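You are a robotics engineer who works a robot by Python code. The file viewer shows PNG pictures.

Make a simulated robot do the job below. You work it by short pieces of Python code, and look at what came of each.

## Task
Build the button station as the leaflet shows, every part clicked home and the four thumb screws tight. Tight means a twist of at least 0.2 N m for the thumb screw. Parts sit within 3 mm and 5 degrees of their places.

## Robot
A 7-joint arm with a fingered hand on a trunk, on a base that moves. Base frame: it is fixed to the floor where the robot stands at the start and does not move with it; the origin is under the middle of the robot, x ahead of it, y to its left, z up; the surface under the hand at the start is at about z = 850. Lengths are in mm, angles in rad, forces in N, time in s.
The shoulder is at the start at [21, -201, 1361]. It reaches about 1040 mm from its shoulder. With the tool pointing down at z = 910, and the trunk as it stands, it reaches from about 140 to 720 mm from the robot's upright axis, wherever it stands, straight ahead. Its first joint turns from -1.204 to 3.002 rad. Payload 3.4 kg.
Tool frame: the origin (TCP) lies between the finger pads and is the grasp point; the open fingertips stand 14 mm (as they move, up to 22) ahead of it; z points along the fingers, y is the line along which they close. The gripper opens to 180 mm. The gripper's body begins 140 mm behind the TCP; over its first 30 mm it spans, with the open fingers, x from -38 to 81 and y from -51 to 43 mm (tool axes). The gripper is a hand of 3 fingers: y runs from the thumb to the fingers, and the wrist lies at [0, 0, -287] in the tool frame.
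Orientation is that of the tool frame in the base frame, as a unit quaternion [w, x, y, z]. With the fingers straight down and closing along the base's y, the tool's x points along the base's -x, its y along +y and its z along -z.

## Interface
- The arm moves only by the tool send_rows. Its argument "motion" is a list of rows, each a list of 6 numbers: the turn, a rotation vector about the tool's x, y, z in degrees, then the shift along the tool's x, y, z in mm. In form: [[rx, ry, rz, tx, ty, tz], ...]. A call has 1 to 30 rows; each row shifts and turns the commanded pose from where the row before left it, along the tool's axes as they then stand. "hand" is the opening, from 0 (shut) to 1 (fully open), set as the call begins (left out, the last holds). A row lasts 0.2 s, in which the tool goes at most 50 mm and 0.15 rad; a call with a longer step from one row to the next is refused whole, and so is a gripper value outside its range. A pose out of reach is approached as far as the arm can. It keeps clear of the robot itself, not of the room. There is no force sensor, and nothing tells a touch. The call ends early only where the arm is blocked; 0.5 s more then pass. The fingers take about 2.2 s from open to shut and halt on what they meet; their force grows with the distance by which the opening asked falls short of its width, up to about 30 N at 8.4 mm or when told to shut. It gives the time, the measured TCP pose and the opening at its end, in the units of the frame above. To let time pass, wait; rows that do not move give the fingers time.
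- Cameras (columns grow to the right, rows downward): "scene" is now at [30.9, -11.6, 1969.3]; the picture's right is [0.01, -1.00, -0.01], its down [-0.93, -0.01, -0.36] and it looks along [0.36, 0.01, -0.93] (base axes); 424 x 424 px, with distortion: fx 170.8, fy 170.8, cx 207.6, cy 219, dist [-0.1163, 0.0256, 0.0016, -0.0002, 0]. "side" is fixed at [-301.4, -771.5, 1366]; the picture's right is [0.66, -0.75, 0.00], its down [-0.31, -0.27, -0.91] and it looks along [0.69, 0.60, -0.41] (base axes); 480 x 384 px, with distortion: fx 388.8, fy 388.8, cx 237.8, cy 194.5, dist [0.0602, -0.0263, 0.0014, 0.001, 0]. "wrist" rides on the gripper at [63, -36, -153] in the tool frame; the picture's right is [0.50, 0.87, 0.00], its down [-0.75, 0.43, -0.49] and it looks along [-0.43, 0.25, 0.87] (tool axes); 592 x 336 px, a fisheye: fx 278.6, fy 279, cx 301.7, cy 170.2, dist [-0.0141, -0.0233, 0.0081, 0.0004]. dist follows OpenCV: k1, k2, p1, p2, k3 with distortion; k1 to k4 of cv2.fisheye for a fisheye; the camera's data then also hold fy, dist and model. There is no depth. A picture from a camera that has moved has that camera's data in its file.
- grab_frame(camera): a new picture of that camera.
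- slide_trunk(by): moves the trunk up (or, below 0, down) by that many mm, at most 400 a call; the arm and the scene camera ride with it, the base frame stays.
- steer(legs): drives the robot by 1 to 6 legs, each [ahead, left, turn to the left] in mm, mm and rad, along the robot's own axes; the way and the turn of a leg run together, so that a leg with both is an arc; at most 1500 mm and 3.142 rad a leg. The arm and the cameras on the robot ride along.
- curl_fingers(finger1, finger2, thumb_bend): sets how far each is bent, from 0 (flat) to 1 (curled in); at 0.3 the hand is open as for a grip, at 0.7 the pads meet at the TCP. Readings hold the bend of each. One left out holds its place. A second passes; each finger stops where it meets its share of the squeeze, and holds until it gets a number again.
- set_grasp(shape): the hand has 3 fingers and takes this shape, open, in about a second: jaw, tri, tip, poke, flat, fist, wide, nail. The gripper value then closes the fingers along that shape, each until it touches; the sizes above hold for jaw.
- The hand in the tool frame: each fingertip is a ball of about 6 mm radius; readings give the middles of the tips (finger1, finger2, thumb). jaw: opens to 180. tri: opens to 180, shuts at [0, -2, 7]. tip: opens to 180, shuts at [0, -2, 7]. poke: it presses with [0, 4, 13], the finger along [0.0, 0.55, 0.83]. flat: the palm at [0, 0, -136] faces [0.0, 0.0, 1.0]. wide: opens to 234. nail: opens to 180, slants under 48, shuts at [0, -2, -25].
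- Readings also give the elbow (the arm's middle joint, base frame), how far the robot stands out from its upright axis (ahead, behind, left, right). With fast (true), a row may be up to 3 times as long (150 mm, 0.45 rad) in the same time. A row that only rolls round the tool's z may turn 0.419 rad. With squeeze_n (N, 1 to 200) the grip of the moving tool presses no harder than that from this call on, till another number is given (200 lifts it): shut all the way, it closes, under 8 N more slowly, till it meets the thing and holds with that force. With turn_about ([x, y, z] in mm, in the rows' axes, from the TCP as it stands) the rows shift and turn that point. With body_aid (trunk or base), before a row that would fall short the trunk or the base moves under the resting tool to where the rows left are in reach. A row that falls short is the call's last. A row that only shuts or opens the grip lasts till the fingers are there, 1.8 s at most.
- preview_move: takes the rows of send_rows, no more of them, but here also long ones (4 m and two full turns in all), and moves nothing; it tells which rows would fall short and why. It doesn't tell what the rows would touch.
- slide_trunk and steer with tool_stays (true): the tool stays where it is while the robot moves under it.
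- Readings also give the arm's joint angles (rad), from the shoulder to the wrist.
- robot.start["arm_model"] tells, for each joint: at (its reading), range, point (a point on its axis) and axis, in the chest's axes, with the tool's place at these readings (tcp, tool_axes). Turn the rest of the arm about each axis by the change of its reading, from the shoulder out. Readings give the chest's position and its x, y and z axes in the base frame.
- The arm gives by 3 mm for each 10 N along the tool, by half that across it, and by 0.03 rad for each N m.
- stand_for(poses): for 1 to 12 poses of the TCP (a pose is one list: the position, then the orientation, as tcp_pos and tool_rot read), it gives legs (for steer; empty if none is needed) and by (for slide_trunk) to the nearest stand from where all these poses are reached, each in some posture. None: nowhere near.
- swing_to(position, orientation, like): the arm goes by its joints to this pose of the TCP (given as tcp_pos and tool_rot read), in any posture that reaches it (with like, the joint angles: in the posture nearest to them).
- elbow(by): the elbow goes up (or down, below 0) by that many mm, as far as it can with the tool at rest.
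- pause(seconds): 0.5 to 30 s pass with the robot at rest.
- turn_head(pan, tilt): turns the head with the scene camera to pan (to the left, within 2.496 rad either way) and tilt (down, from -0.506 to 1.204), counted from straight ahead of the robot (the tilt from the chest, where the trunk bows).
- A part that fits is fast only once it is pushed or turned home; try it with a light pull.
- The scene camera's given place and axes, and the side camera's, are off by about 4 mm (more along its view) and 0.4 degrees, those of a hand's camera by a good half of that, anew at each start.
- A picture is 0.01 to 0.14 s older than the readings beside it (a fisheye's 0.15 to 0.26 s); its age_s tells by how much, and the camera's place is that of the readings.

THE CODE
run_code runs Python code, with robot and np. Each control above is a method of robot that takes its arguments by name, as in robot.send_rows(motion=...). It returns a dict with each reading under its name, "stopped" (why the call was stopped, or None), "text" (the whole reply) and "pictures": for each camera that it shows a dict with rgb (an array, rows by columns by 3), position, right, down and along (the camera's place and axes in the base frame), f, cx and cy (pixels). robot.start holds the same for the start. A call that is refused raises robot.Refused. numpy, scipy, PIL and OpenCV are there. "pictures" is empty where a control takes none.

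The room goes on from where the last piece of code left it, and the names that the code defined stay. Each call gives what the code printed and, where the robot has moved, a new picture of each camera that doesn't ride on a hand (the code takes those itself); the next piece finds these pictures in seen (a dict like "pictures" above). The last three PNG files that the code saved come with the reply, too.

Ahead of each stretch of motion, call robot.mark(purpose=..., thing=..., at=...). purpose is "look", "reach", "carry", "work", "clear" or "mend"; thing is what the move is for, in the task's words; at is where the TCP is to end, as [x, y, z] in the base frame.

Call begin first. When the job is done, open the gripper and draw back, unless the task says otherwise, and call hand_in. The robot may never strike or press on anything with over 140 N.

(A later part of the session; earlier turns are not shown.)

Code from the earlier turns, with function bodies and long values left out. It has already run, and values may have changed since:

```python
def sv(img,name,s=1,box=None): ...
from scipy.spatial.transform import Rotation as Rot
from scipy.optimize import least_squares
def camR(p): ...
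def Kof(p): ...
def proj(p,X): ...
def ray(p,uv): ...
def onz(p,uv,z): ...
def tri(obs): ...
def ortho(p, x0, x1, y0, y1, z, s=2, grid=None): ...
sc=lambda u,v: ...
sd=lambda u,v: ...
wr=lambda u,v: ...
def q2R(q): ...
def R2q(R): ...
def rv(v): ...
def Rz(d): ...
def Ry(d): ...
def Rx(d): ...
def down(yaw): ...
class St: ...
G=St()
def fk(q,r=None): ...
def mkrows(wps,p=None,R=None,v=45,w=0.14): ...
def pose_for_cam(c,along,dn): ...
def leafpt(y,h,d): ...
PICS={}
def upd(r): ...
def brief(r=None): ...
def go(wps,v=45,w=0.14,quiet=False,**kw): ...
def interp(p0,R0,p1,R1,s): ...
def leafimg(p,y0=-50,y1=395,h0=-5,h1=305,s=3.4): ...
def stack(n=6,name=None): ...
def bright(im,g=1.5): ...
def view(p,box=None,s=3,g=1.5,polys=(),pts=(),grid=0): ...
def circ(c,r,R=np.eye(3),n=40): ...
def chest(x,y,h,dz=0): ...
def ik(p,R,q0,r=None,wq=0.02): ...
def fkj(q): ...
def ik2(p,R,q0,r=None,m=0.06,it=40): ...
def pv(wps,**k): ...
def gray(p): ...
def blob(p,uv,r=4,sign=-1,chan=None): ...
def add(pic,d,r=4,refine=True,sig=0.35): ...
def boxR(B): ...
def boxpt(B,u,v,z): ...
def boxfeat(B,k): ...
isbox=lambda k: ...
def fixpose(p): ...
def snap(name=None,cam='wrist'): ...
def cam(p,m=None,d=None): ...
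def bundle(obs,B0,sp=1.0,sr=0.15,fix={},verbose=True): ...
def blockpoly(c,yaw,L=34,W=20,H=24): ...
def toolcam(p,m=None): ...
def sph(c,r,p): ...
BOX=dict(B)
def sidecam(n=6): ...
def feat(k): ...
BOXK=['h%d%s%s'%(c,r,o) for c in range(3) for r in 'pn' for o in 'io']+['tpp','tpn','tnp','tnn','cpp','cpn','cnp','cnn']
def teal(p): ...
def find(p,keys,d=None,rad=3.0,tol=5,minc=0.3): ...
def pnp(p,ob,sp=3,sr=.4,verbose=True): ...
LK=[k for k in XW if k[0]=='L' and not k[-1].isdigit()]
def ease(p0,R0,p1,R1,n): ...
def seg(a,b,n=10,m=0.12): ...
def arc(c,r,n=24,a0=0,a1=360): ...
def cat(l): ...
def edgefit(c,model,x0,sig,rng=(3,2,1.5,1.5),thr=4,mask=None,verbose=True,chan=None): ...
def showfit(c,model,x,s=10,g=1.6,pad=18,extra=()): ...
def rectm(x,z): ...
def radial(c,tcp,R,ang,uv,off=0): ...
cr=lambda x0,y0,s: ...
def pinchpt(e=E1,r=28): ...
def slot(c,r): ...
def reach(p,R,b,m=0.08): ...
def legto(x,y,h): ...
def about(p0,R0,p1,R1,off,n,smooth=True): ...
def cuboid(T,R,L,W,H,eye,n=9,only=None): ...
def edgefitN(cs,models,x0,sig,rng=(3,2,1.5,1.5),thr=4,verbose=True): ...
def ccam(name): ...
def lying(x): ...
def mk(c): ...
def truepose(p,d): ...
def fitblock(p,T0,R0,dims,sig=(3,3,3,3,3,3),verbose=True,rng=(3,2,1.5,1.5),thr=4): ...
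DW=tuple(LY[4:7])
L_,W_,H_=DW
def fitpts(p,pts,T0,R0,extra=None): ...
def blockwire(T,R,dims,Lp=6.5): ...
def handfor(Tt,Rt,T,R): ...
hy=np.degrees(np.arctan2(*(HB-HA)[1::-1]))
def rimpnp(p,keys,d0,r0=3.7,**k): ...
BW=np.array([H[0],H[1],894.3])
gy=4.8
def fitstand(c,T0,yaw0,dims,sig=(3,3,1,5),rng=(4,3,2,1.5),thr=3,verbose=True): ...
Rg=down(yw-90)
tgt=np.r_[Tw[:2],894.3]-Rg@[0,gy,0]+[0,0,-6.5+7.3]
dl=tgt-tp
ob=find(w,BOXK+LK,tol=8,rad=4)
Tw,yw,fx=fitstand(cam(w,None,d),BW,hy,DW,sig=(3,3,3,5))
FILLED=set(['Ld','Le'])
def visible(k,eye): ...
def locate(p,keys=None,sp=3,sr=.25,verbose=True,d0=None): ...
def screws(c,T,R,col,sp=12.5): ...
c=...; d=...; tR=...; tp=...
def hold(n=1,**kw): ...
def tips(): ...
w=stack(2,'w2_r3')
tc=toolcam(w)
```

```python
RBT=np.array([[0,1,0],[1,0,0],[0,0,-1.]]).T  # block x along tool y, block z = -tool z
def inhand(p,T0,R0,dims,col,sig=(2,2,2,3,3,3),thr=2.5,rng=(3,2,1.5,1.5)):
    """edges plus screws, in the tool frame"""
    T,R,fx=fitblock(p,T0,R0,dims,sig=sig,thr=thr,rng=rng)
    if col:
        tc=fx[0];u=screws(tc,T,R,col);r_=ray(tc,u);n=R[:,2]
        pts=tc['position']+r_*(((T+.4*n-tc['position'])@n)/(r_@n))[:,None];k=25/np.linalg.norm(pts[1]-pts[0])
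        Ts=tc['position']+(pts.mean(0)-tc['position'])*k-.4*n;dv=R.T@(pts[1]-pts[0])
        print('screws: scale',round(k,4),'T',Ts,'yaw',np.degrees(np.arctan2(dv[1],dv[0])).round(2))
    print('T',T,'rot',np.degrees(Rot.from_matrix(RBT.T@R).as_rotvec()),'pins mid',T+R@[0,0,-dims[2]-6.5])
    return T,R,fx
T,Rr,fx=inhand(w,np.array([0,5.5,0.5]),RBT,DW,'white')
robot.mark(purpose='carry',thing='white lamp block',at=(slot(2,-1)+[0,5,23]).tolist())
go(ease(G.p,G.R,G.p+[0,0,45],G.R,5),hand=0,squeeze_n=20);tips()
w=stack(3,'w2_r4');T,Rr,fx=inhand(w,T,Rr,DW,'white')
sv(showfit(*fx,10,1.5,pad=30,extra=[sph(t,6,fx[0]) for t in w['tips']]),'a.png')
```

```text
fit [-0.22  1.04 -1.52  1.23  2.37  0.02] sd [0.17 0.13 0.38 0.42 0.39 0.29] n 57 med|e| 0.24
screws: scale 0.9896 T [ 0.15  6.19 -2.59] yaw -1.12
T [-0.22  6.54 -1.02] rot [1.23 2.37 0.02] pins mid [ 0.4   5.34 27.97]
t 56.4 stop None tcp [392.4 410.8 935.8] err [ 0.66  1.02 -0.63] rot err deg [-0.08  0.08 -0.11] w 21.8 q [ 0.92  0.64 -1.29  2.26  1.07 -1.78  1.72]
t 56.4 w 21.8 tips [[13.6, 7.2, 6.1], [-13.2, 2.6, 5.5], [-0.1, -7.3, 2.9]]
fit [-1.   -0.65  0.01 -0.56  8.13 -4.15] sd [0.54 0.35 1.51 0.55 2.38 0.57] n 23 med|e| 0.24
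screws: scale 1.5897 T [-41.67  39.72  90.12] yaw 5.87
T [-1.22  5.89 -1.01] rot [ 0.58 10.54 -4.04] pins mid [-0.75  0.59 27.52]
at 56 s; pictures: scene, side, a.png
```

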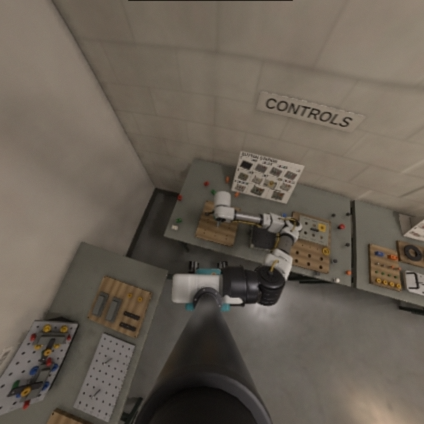

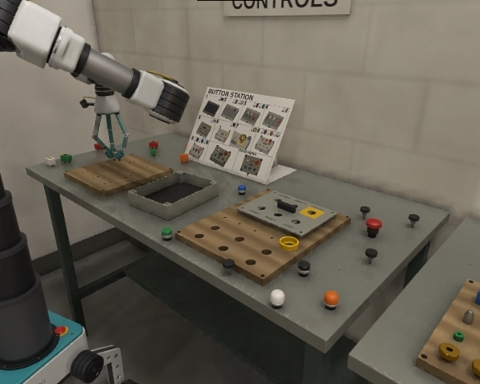

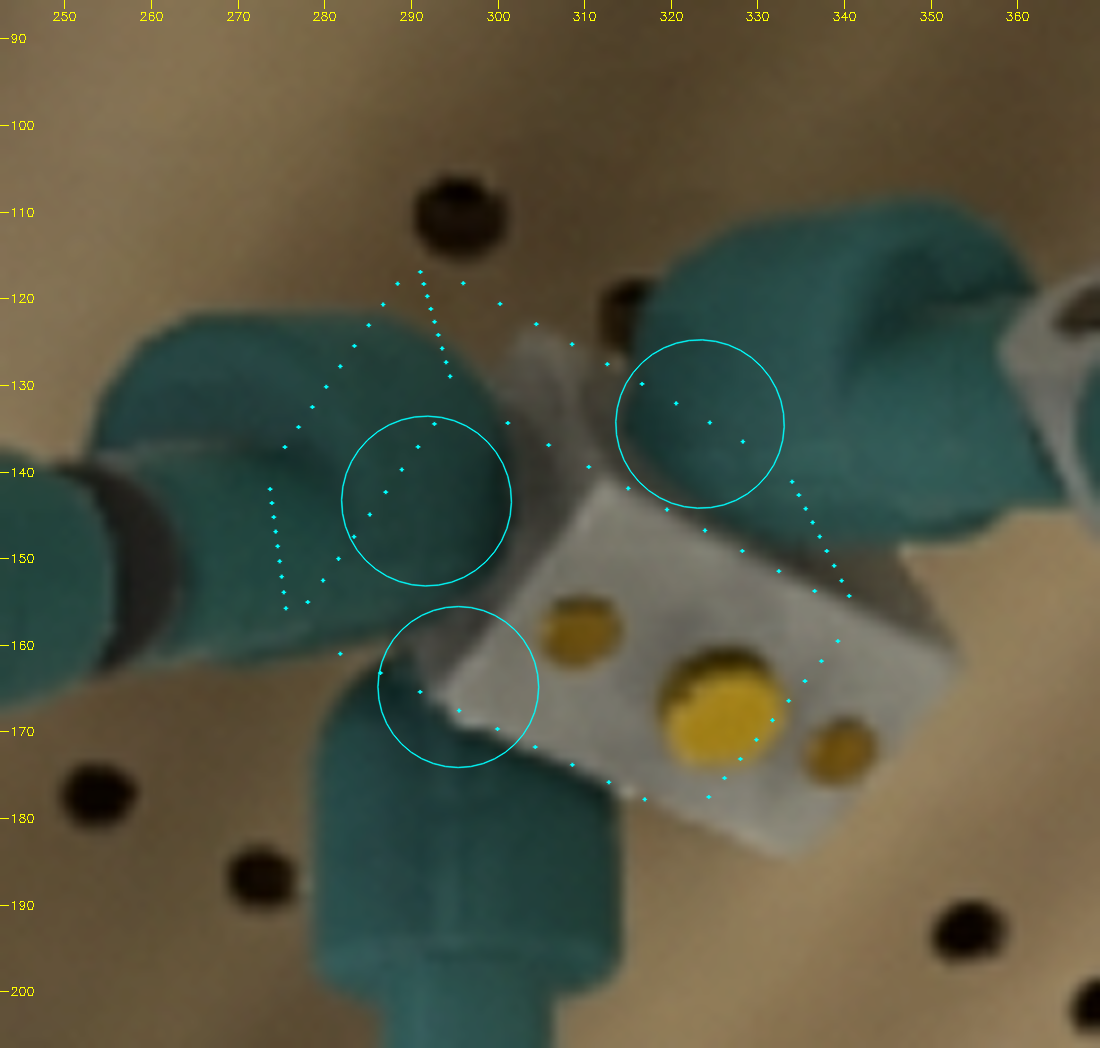

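```python
pts=[((-L_/2,W_/2,0),(312,140.5)),((-L_/2,-W_/2,0),(293.5,166.5)),((L_/2,W_/2,0),(354,161.5)),((L_/2,-W_/2,0),(334,184.5)),((-12.5,0,.4),(309.3,158.5)),((12.5,0,.4),(339.2,172)),((-L_/2,W_/2,-H_),(303.5,123))]
T,Rr=fitpts(w,pts,np.array([0,15,0.]),RBT)
T,Rr,fx=inhand(w,T,Rr,DW,'white')
for t in w['tips']: print('tip in block',Rr.T@(t-T))
sv(showfit(*fx,10,2,pad=20),'a.png')
s=sidecam();sv(view(s,(90,130,150,180),20,1.5,blockwire(G.p+[0,0,1.5]+G.R@T,G.R@Rr,DW)),'b.png')
```

```text
[ 1.   0.8 -1.2  0.7 -0.2  1.2  1.4  0.1  0.1 -1.7 -0.8 -1.4 -0.2  0.2 -0.1  0.1  0.1  0.   0.8 -0.2]
fit [ 1.   -0.87 -2.94  0.43 -0.63 -0.4 ] sd [0.21 0.16 0.52 0.39 0.33 0.27] n 50 med|e| 0.13
screws: scale 0.999 T [-1.63 17.44 -0.11] yaw 0.61
T [-1.38 16.92 -0.13] rot [ 0.56 15.5  -4.75] pins mid [-0.78  9.18 27.83]
tip in block [-8.87 14.13 -8.9 ]
tip in block [-11.29 -12.96  -8.99]
tip in block [-22.55  -0.73  -9.4 ]
at 56 s; pictures: a.png, b.png
```

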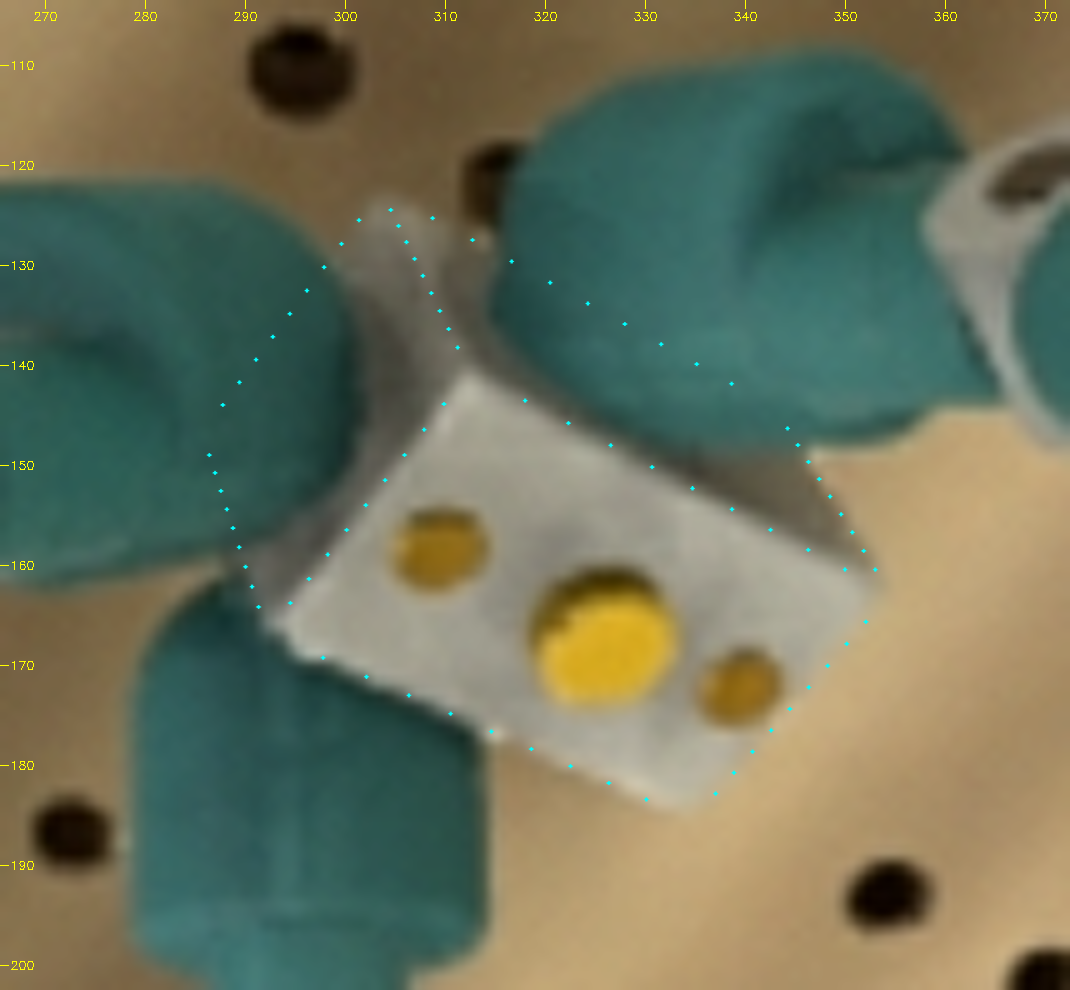

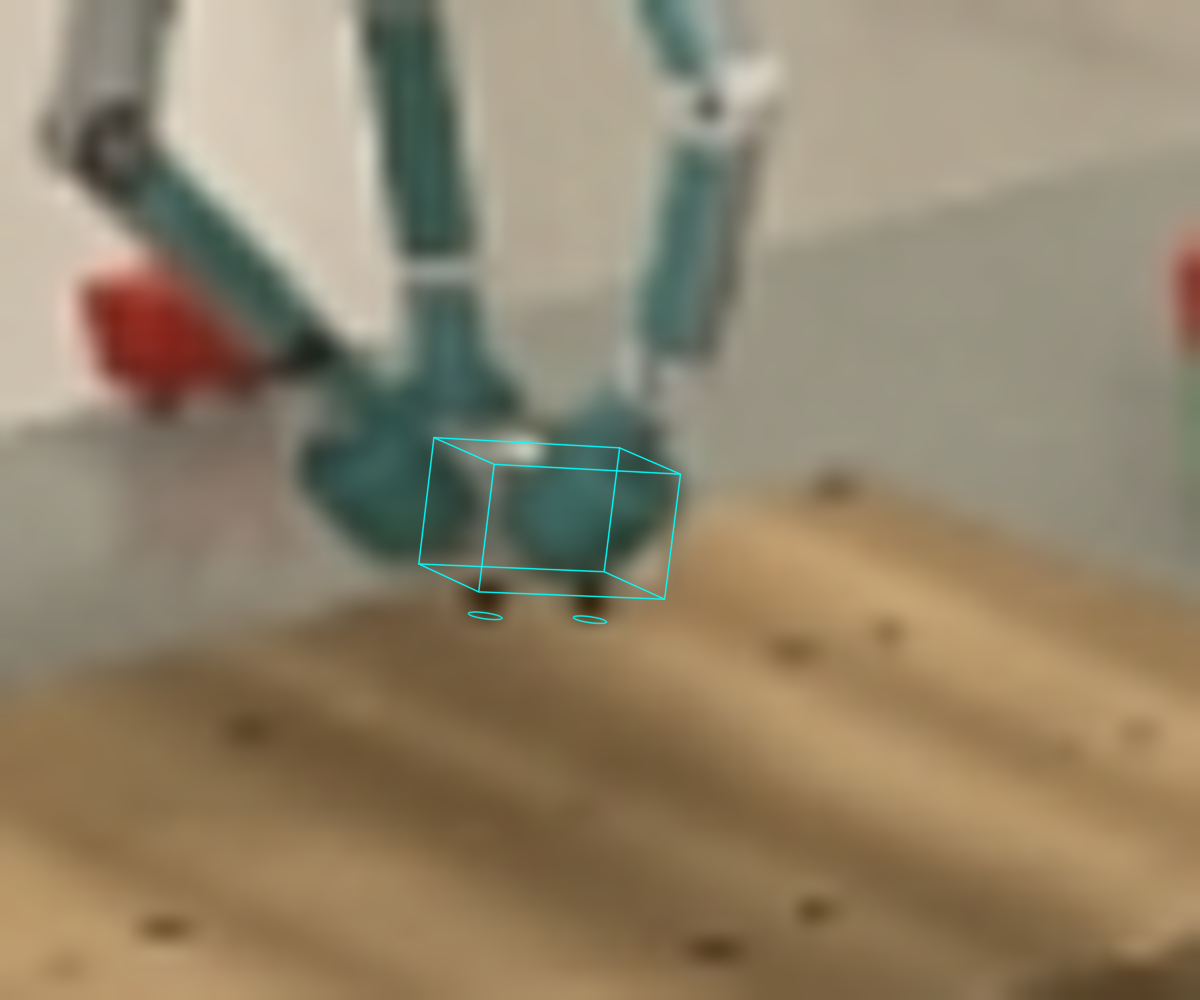

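```python
TB,RB_=T.copy(),Rr.copy()
OFF=np.array([-0.3,-0.8,3.0])   # picture-frame pose minus commanded pose, when coming down
def spline(keys,n,off=np.zeros(3)):
    """smooth path of the point 'off' through keys [(pos,R)], eased at both ends"""
    from scipy.interpolate import PchipInterpolator
    P_=np.array([np.array(p,float)+R@off for p,R in keys]);Rs=[R for p,R in keys]
    dd=[max(np.linalg.norm(P_[i+1]-P_[i])/45,np.linalg.norm(Rot.from_matrix(Rs[i].T@Rs[i+1]).as_rotvec())/.14,0.3)**.8 for i in range(len(keys)-1)]
    u=np.r_[0,np.cumsum(dd)];f=PchipInterpolator(u,P_);out=[]
    s=np.linspace(0,1,n+1)[1:];s=.25*s+.75*s*s*(3-2*s)
    for a in s*u[-1]:
        i=min(np.searchsorted(u,a,'right')-1,len(dd)-1);R=interp(P_[i],Rs[i],P_[i+1],Rs[i+1],(a-u[i])/dd[i])[1]
        out.append((f(a)-R@off,R,50,.15))
    return out
S=slot(2,-1);Rt=Rz(BOX['a']-90)
p1,R1=handfor(S+[0,0,H_+6.5+12]-OFF,Rt,TB,RB_);print(p1,R1[:,2])
pm,Rm=interp(G.p,G.R,p1,R1,.75)
path=spline([(G.p,G.R),(np.r_[pm[:2],945],Rm),(p1+[0,0,36],R1),(p1,R1)],18)+[(p1,R1)]
t=pv(path)
if t.startswith('every'):
    go(path);tips();print(G.r['elbow'])
    w=stack(4,'w2_b1');d=locate(w,BOXK);tp,tR=truepose(w,d);print(tp-G.p)
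    T,Rr,fx=inhand(w,TB,RB_,DW,'white')
    sv(showfit(*fx,10,2,pad=20),'a.png')
    sv(view(cam(w,None,d),None,2.5,2,[circ(feat(k),3.3) for k in BOXK]),'b.png')
```

```text
[459.32  84.46 895.17] [ 0.02 -0.27 -0.96]
19 every row is in reach
fingertips at the last pose, as now bent (base frame): [[475.0, 79.0, 891.0], [447.0, 78.0, 891.0], [459.0, 91.0, 891.0]]
t 60.7 stop None tcp [461.3  85.6 894.9] err [ 1.98  1.14 -0.27] rot err deg [ 0.32  0.24 -0.06] w 18.4 q [ 0.65  1.22 -1.11  2.2   0.97 -1.66  2.62]
t 60.7 w 18.4 tips [[13.7, 8.2, 5.9], [-12.6, 3.5, 6.2], [-0.2, -8.4, 4.3]]
[239.2, -125.2, 1241.7]
loc d [ 0.64 -0.34  1.11 -0.07 -0.1  -0.02] sd [0.09 0.08 0.26 0.12 0.09 0.04] n 11 med 0.25 []
[2.03 0.38 2.3 ]
fit [ 0.67 -0.36 -1.57  0.85 -4.08 -0.75] sd [0.26 0.22 0.67 0.53 0.44 0.31] n 50 med|e| 0.24
screws: scale 0.9948 T [-0.69 16.47 -2.44] yaw 0.63
T [-0.71 16.56 -1.7 ] rot [ 1.13 11.39 -5.61] pins mid [ 0.14 10.86 26.74]
at 61 s; pictures: scene, side, a.png, b.png
```

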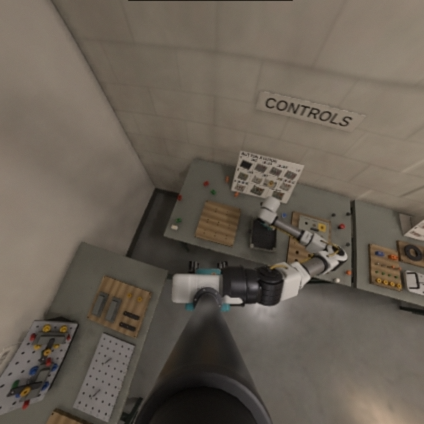

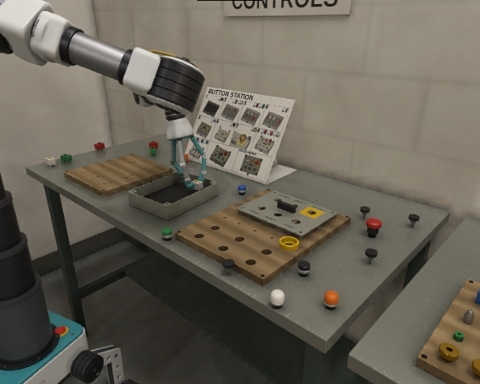

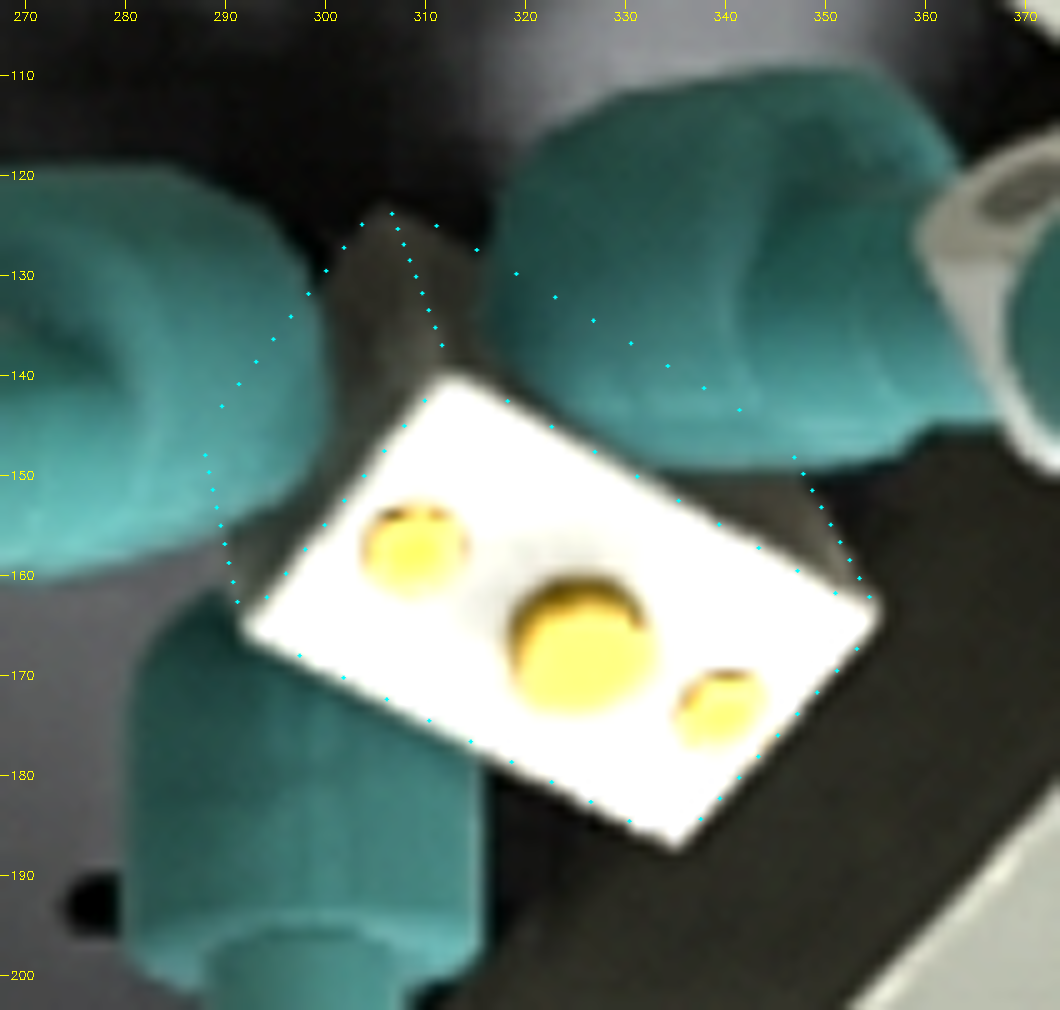

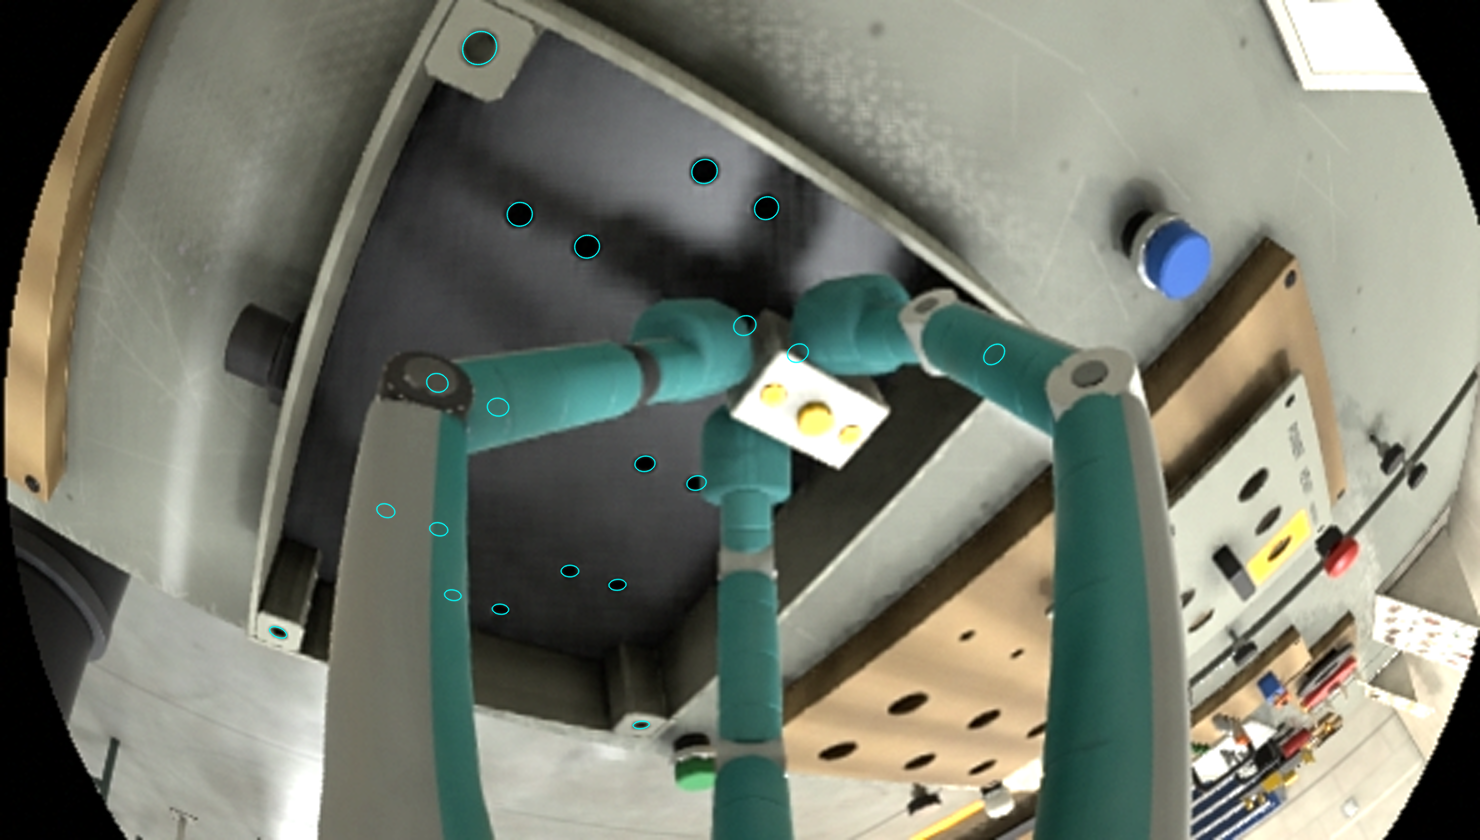

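```python
LP=6.5
def status(tp,tR,T,R,S,Rt,H):
    Tw,Rw=tp+tR@T,tR@R
    e=Tw+Rw@[0,0,-H-LP]-S;print('pins - holes',e,'tilt',np.degrees(Rot.from_matrix(Rw@Rt.T).as_rotvec()),'top above floor',round(Tw[2]-S[2],2));return e
def cmdfor(tp,tR,T,R,Tt,Rt):
    """commanded pose that brings the held thing (T,R in the tool) to Tt,Rt"""
    p1,R1=handfor(Tt,Rt,T,R);return G.p+(p1-tp),R1@tR.T@G.R
TB,RB_=(T+np.array([-0.69,16.47,-2.44]))/2,Rr.copy()
status(tp,tR,TB,RB_,S,Rt,H_)
pa,Ra=cmdfor(tp,tR,TB,RB_,S+[0,0,H_+LP+4],Rt)
go(ease(G.p,G.R,pa,Ra,3)+ease(pa,Ra,pa+[0,0,-8],Ra,4)+[(pa+[0,0,-8],Ra)]);tips()
w=stack(4,'w2_b2');d=locate(w,BOXK);tp,tR=truepose(w,d);print(tp-G.p)
T,Rr,fx=inhand(w,TB,RB_,DW,'white');status(tp,tR,T,Rr,S,Rt,H_)
sv(showfit(*fx,10,1.5,pad=20),'a.png')
```

```text
pins - holes [ 3.3   0.14 13.13] tilt [-4.03 -0.9  -0.96] top above floor 42.07
t 62.6 stop None tcp [457.3  83.7 884.3] err [1.2  1.04 5.06] rot err deg [-0.05 -0.13 -0.04] w 19.7 q [ 0.62  1.26 -1.1   2.19  1.   -1.55  2.57]
t 62.6 w 19.7 tips [[13.7, 8.2, 5.9], [-13.5, 4.4, 4.8], [-0.2, -8.4, 4.3]]
loc d [-0.18 -0.67  0.08 -0.24  0.11 -0.07] sd [0.12 0.13 0.43 0.11 0.15 0.06] n 10 med 0.24 []
[ 1.4  -0.41  6.57]
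fit [-0.23  0.57 -0.55 -1.73  0.36 -0.33] sd [0.24 0.21 0.62 0.39 0.42 0.23] n 51 med|e| 0.13
screws: scale 0.9934 T [-0.83 17.05 -3.54] yaw 0.57
T [-0.93 17.08 -2.62] rot [-0.6  11.84 -5.77] pins mid [-0.94 11.12 25.78]
pins - holes [-1.57 -1.26  1.01] tilt [-0.04  1.53 -0.34] top above floor 30.02
at 63 s; pictures: scene, side, a.png
```

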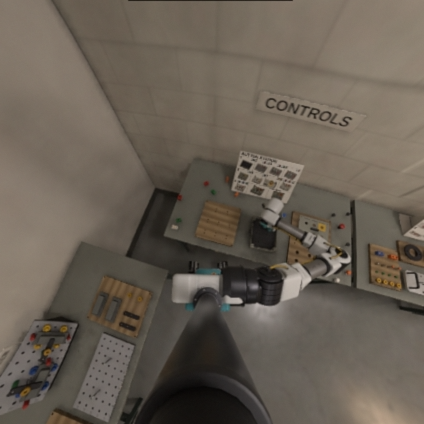

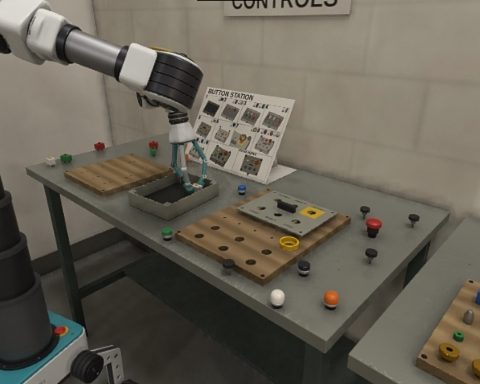

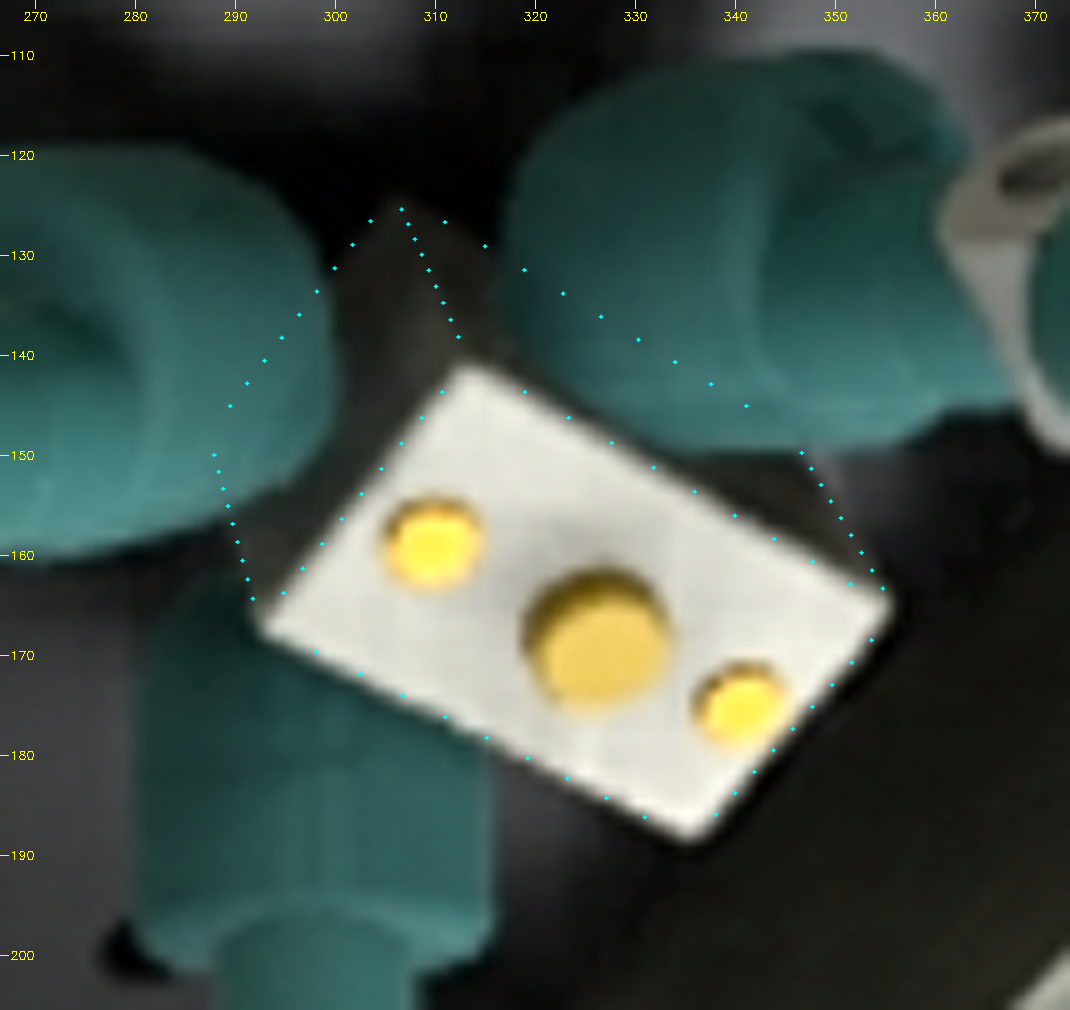

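```python
LP=7.2
go([(G.p+[0,0,5],G.R),(G.p+[1.3,1.1,7],G.R),(G.p+[1.3,1.1,7],G.R)]);tips()
w=stack(4,'w2_b3');d=locate(w,BOXK);tp,tR=truepose(w,d);print(tp-G.p)
T,Rr,fx=inhand(w,T,Rr,DW,'white');e=status(tp,tR,T,Rr,S,Rt,H_)
sv(showfit(*fx,10,3,pad=20),'a.png')
```

```text
t 63.8 stop None tcp [458.5  83.7 885.3] err [ 1.1  -0.06 -0.94] rot err deg [0.29 0.03 0.05] w 19.5 q [ 0.62  1.26 -1.09  2.19  1.   -1.55  2.57]
t 63.8 w 19.5 tips [[14.1, 8.9, 5.3], [-13.4, 3.7, 6.0], [-0.9, -8.7, 4.5]]
loc d [-0.7  -1.08  0.91 -0.11  0.11 -0.15] sd [0.16 0.24 0.63 0.12 0.21 0.08] n 10 med 0.33 [('cnp', [-0.8, -0.2])]
[ 1.21 -1.61  0.52]
fit [-0.96 -0.05  1.52  1.56  0.1  -3.04] sd [0.2  0.17 0.52 0.42 0.32 0.27] n 47 med|e| 0.14
screws: scale 0.991 T [-1.64 16.8  -2.4 ] yaw 0.46
T [-1.9  17.03 -1.09] rot [ 0.64 11.85 -8.96] pins mid [-1.11 11.12 27.31]
pins - holes [-0.7  -1.5  -0.35] tilt [ 0.55  0.21 -3.35] top above floor 29.37
at 64 s; pictures: scene, side, a.png
```

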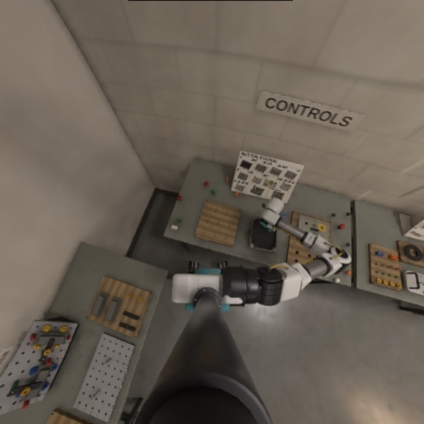

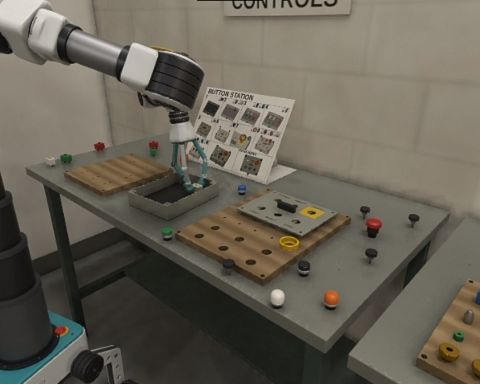

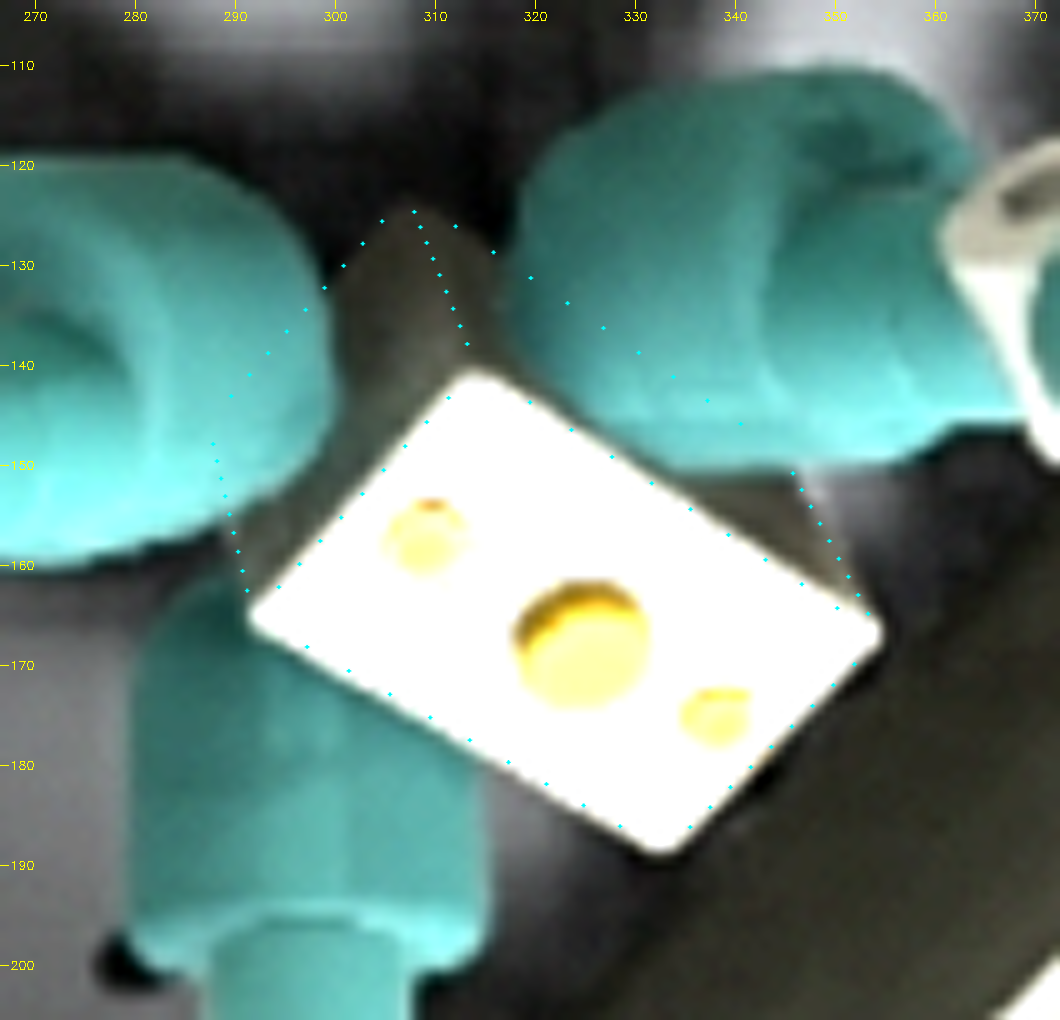

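```python
TB,RB_=T.copy(),Rr.copy()
pa,Ra=cmdfor(tp,tR,TB,RB_,S+[0,0,H_+LP+3],Rt);pa=pa-np.array([0.5,1.6,1.8])
go([(G.p+[0,0,5],G.R),(pa+[0,0,8],Ra),(pa+[0,0,5],Ra),(pa+[0,0,2],Ra),(pa,Ra),(pa,Ra)]);tips()
w=stack(10,'w2_b4');d=locate(w,BOXK);tp,tR=truepose(w,d);print(tp-G.p)
T,Rr,fx=inhand(w,T,Rr,DW,'white');e=status(tp,tR,T,Rr,S,Rt,H_)
def gam(im,g=.55): return (255*(im/255.)**g).astype(np.uint8)
fx[0]['rgb']=gam(fx[0]['rgb']);sv(showfit(*fx,10,1.1,pad=20,extra=[(circ(tR.T@(feat(k)-tp),3.3),(255,0,255)) for k in('h2ni','h2no')]),'a.png')
```

```text
t 65.6 stop None tcp [457.1  85.6 888. ] err [0.55 1.78 0.37] rot err deg [ 0.06 -0.01 -0.5 ] w 16.4 q [ 0.62  1.26 -1.1   2.21  0.98 -1.56  2.53]
t 65.6 w 16.4 tips [[1.2, 16.9, 4.0], [-5.5, -12.6, 0.5], [0.2, -6.2, 3.3]]
loc d [-0.84 -0.07  0.57 -0.13  0.16 -0.14] sd [0.12 0.16 0.45 0.15 0.17 0.06] n 8 med 0.37 []
[ 0.08 -0.28  0.87]
fit [ 2.85  0.62 -2.03 -2.51  1.43  5.66] sd [0.42 0.27 0.8  1.21 0.63 0.52] n 21 med|e| 0.25
screws: scale 0.689 T [ 19.55   3.07 -49.11] yaw -15.14
T [ 0.95 17.64 -3.12] rot [-1.16 13.41 -3.06] pins mid [ 0.55 10.9  25.1 ]
pins - holes [-0.33  0.66  3.67] tilt [1.06 2.75 5.17] top above floor 33.35
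at 66 s; pictures: scene, side, a.png
```

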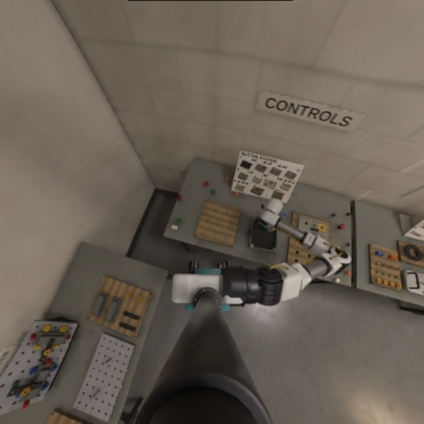

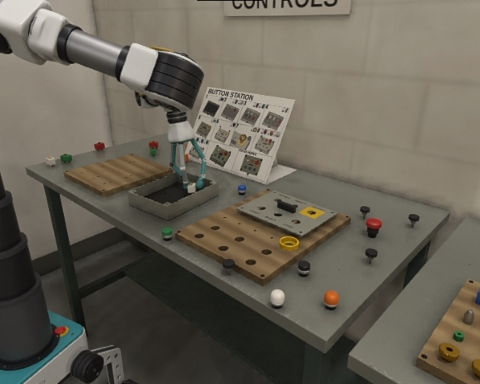

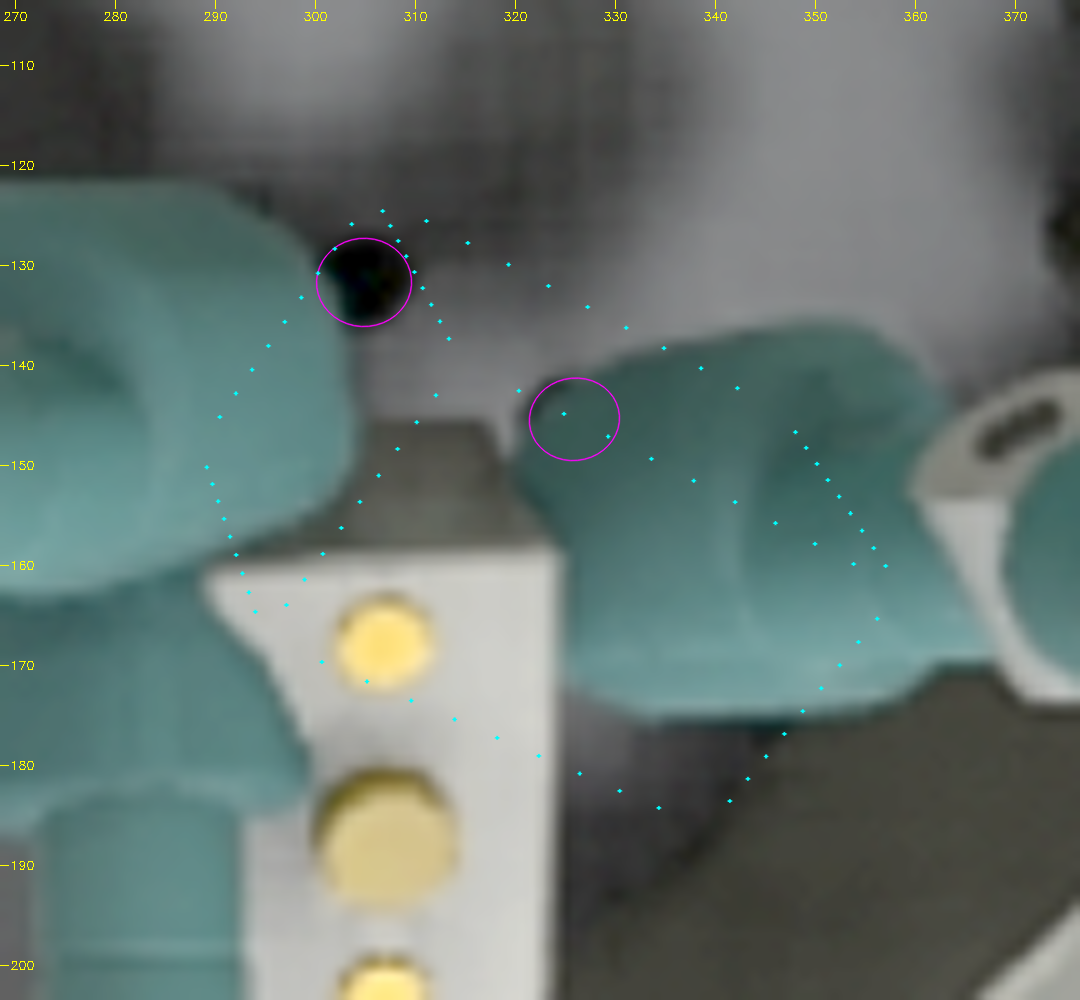

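```python
tc=toolcam(w);tc['rgb']=gam(tc['rgb'])
sv(view(tc,(230,100,400,250),7,1.1,[sph(t,6,tc) for t in w['tips']],grid=10),'a.png')
s=sidecam();sv(view(s,(160,150,225,210),17,1.7),'b.png')
pts=[((-L_/2,W_/2,0),(324.5,158.5)),((-L_/2,-W_/2,0),(288.5,160.5)),((-12.5,0,.4),(307,167.7)),((12.5,0,.4),(307,203.5)),((-L_/2,W_/2,-H_),(317.5,145.5)),((0,0,3.3),(307.3,188.3))]
T,Rr=fitpts(w,pts,np.array([-12,10,0.]),RBT@Rz(-55))
T,Rr,fx=inhand(w,T,Rr,DW,'white');e=status(tp,tR,T,Rr,S,Rt,H_)
for t in w['tips']: print('tip in block',Rr.T@(t-T))
print(tR@Rr)
fx[0]['rgb']=gam(fx[0]['rgb']);sv(showfit(*fx,10,1.1,pad=20),'c.png')
```

```text
[-0.6 -0.2  0.7 -0.2 -0.4  0.1 -0.2  0.1  0.2 -0.2  0.4  0.5 -0.2  0.1 -0.4 -0.4 -0.2 -0.2]
fit [-0.78  0.67  2.13 -0.95  0.85  0.42] sd [0.26 0.22 0.57 0.78 0.36 0.42] n 34 med|e| 0.16
screws: scale 0.9898 T [-15.99  12.44  -8.17] yaw -0.59
T [-16.51  13.01  -6.64] rot [ -8.92   1.19 -59.17] pins mid [-19.97  10.38  22.05]
pins - holes [-20.57  -2.73   7.18] tilt [-10.92   2.72 -51.39] top above floor 36.36
tip in block [-13.77  13.69  -8.06]
tip in block [-22.98 -15.33  -8.07]
tip in block [-24.73  -6.62  -9.58]
[[-0.73  0.68  0.12]
 [-0.66 -0.74  0.15]
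 [ 0.19  0.03  0.98]]
at 66 s; pictures: a.png, b.png, c.png
```

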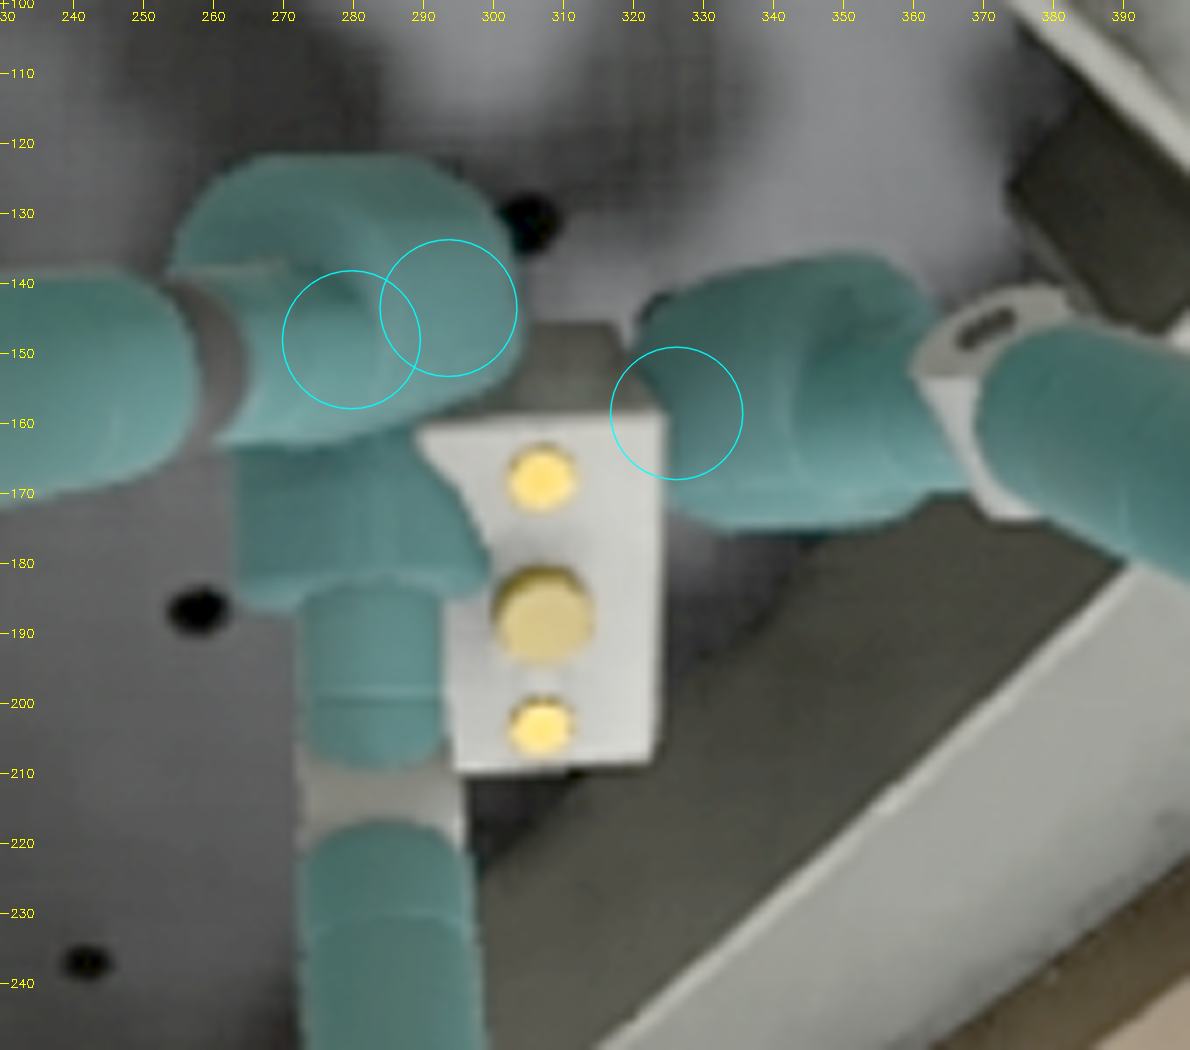

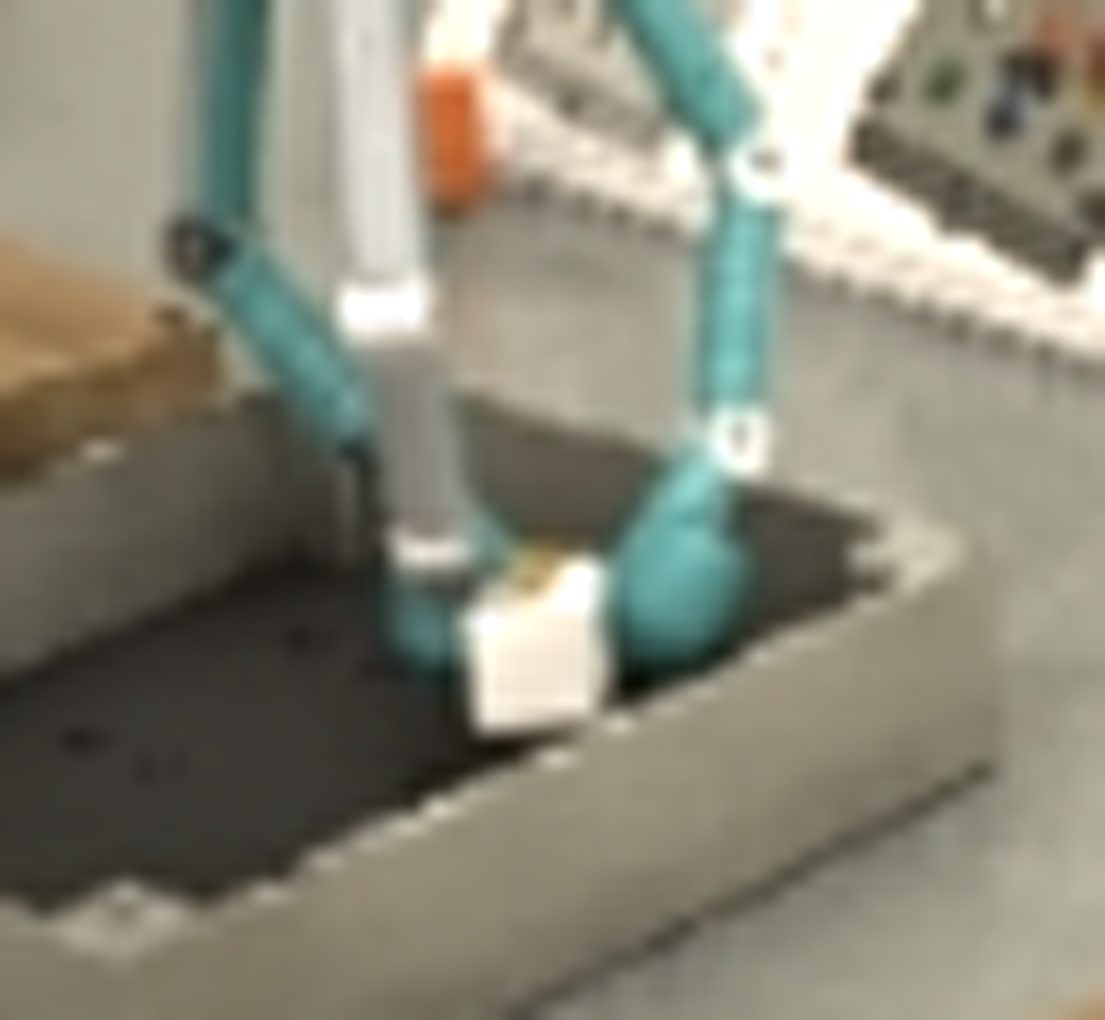

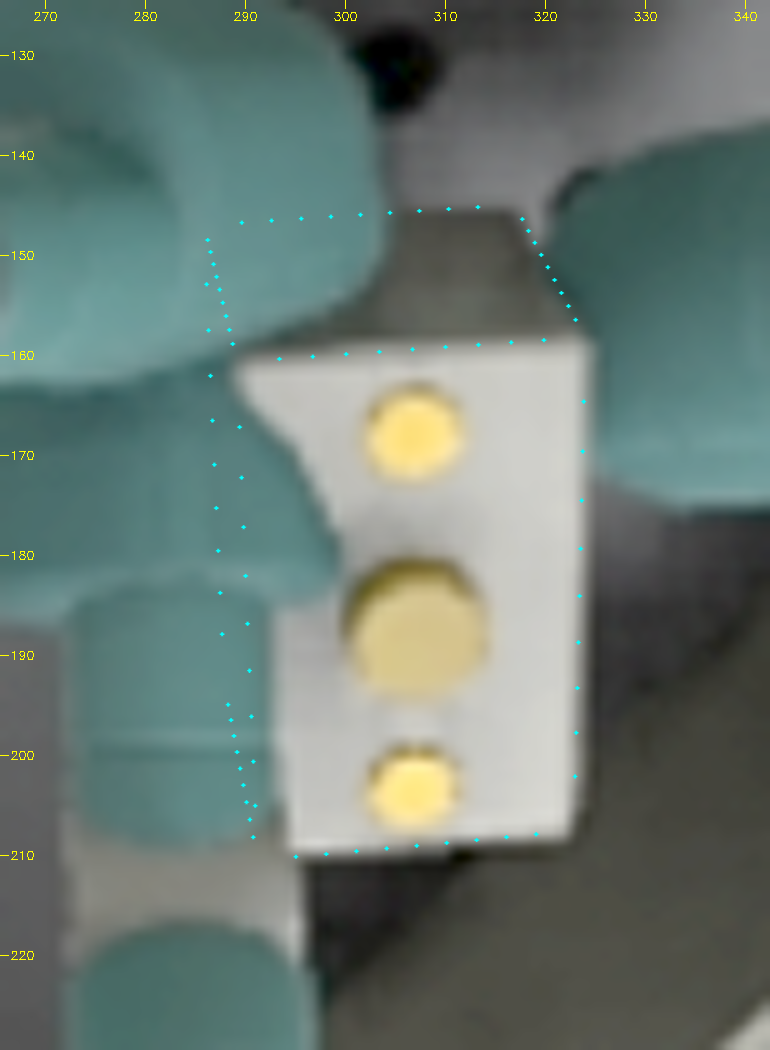

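```python
TB,RB_=(T+np.array([-15.99,12.44,-8.17]))/2,Rr.copy()
pa,Ra=cmdfor(tp,tR,TB,RB_,S+[0,0,H_+LP+4],Rt)
path=about(G.p,G.R,pa+[0,0,10],Ra,TB,10)+[(pa+[0,0,z],Ra) for z in(7,4,1.5,0,0)]
go(path);tips()
w=stack(10,'w2_b5');d=locate(w,BOXK);tp,tR=truepose(w,d);print(tp-G.p)
T,Rr,fx=inhand(w,TB,RB_,DW,'white');e=status(tp,tR,T,Rr,S,Rt,H_)
fx[0]['rgb']=gam(fx[0]['rgb']);sv(showfit(*fx,10,1.1,pad=25,extra=[(circ(tR.T@(feat(k)-tp),3.3),(255,0,255)) for k in('h2ni','h2no')]),'a.png')
s=sidecam();sv(view(s,(160,150,225,210),17,1.7,blockwire(tp+tR@T,tR@Rr,DW)),'b.png')
```

```text
t 69.0 stop None tcp [457.9  88.5 887.7] err [ 0.91  0.14 -0.42] rot err deg [ 0.39  0.33 -0.2 ] w 17.0 q [ 0.53  1.5  -1.11  2.26  1.03 -1.05  1.58]
t 69.0 w 17.0 tips [[1.2, 16.9, 4.0], [-5.5, -12.6, 0.5], [-0.7, -6.3, 2.6]]
loc d [-0.32 -1.15  2.41  0.02  0.08 -0.14] sd [0.11 0.11 0.3  0.16 0.15 0.05] n 13 med 0.25 []
[-0.32  0.28  1.75]
fit [ 0.25 -0.68  0.76  1.95  0.36  1.34] sd [0.23 0.19 0.49 0.79 0.34 0.46] n 30 med|e| 0.11
screws: scale 0.9972 T [-16.03  12.14  -7.06] yaw -0.5
T [-16.    12.05  -6.65] rot [ -6.94   0.62 -57.85] pins mid [-18.79  10.16  22.17]
pins - holes [0.28 1.71 3.89] tilt [ 1.18 -1.94  1.56] top above floor 33.58
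at 69 s; pictures: scene, side, a.png, b.png
```

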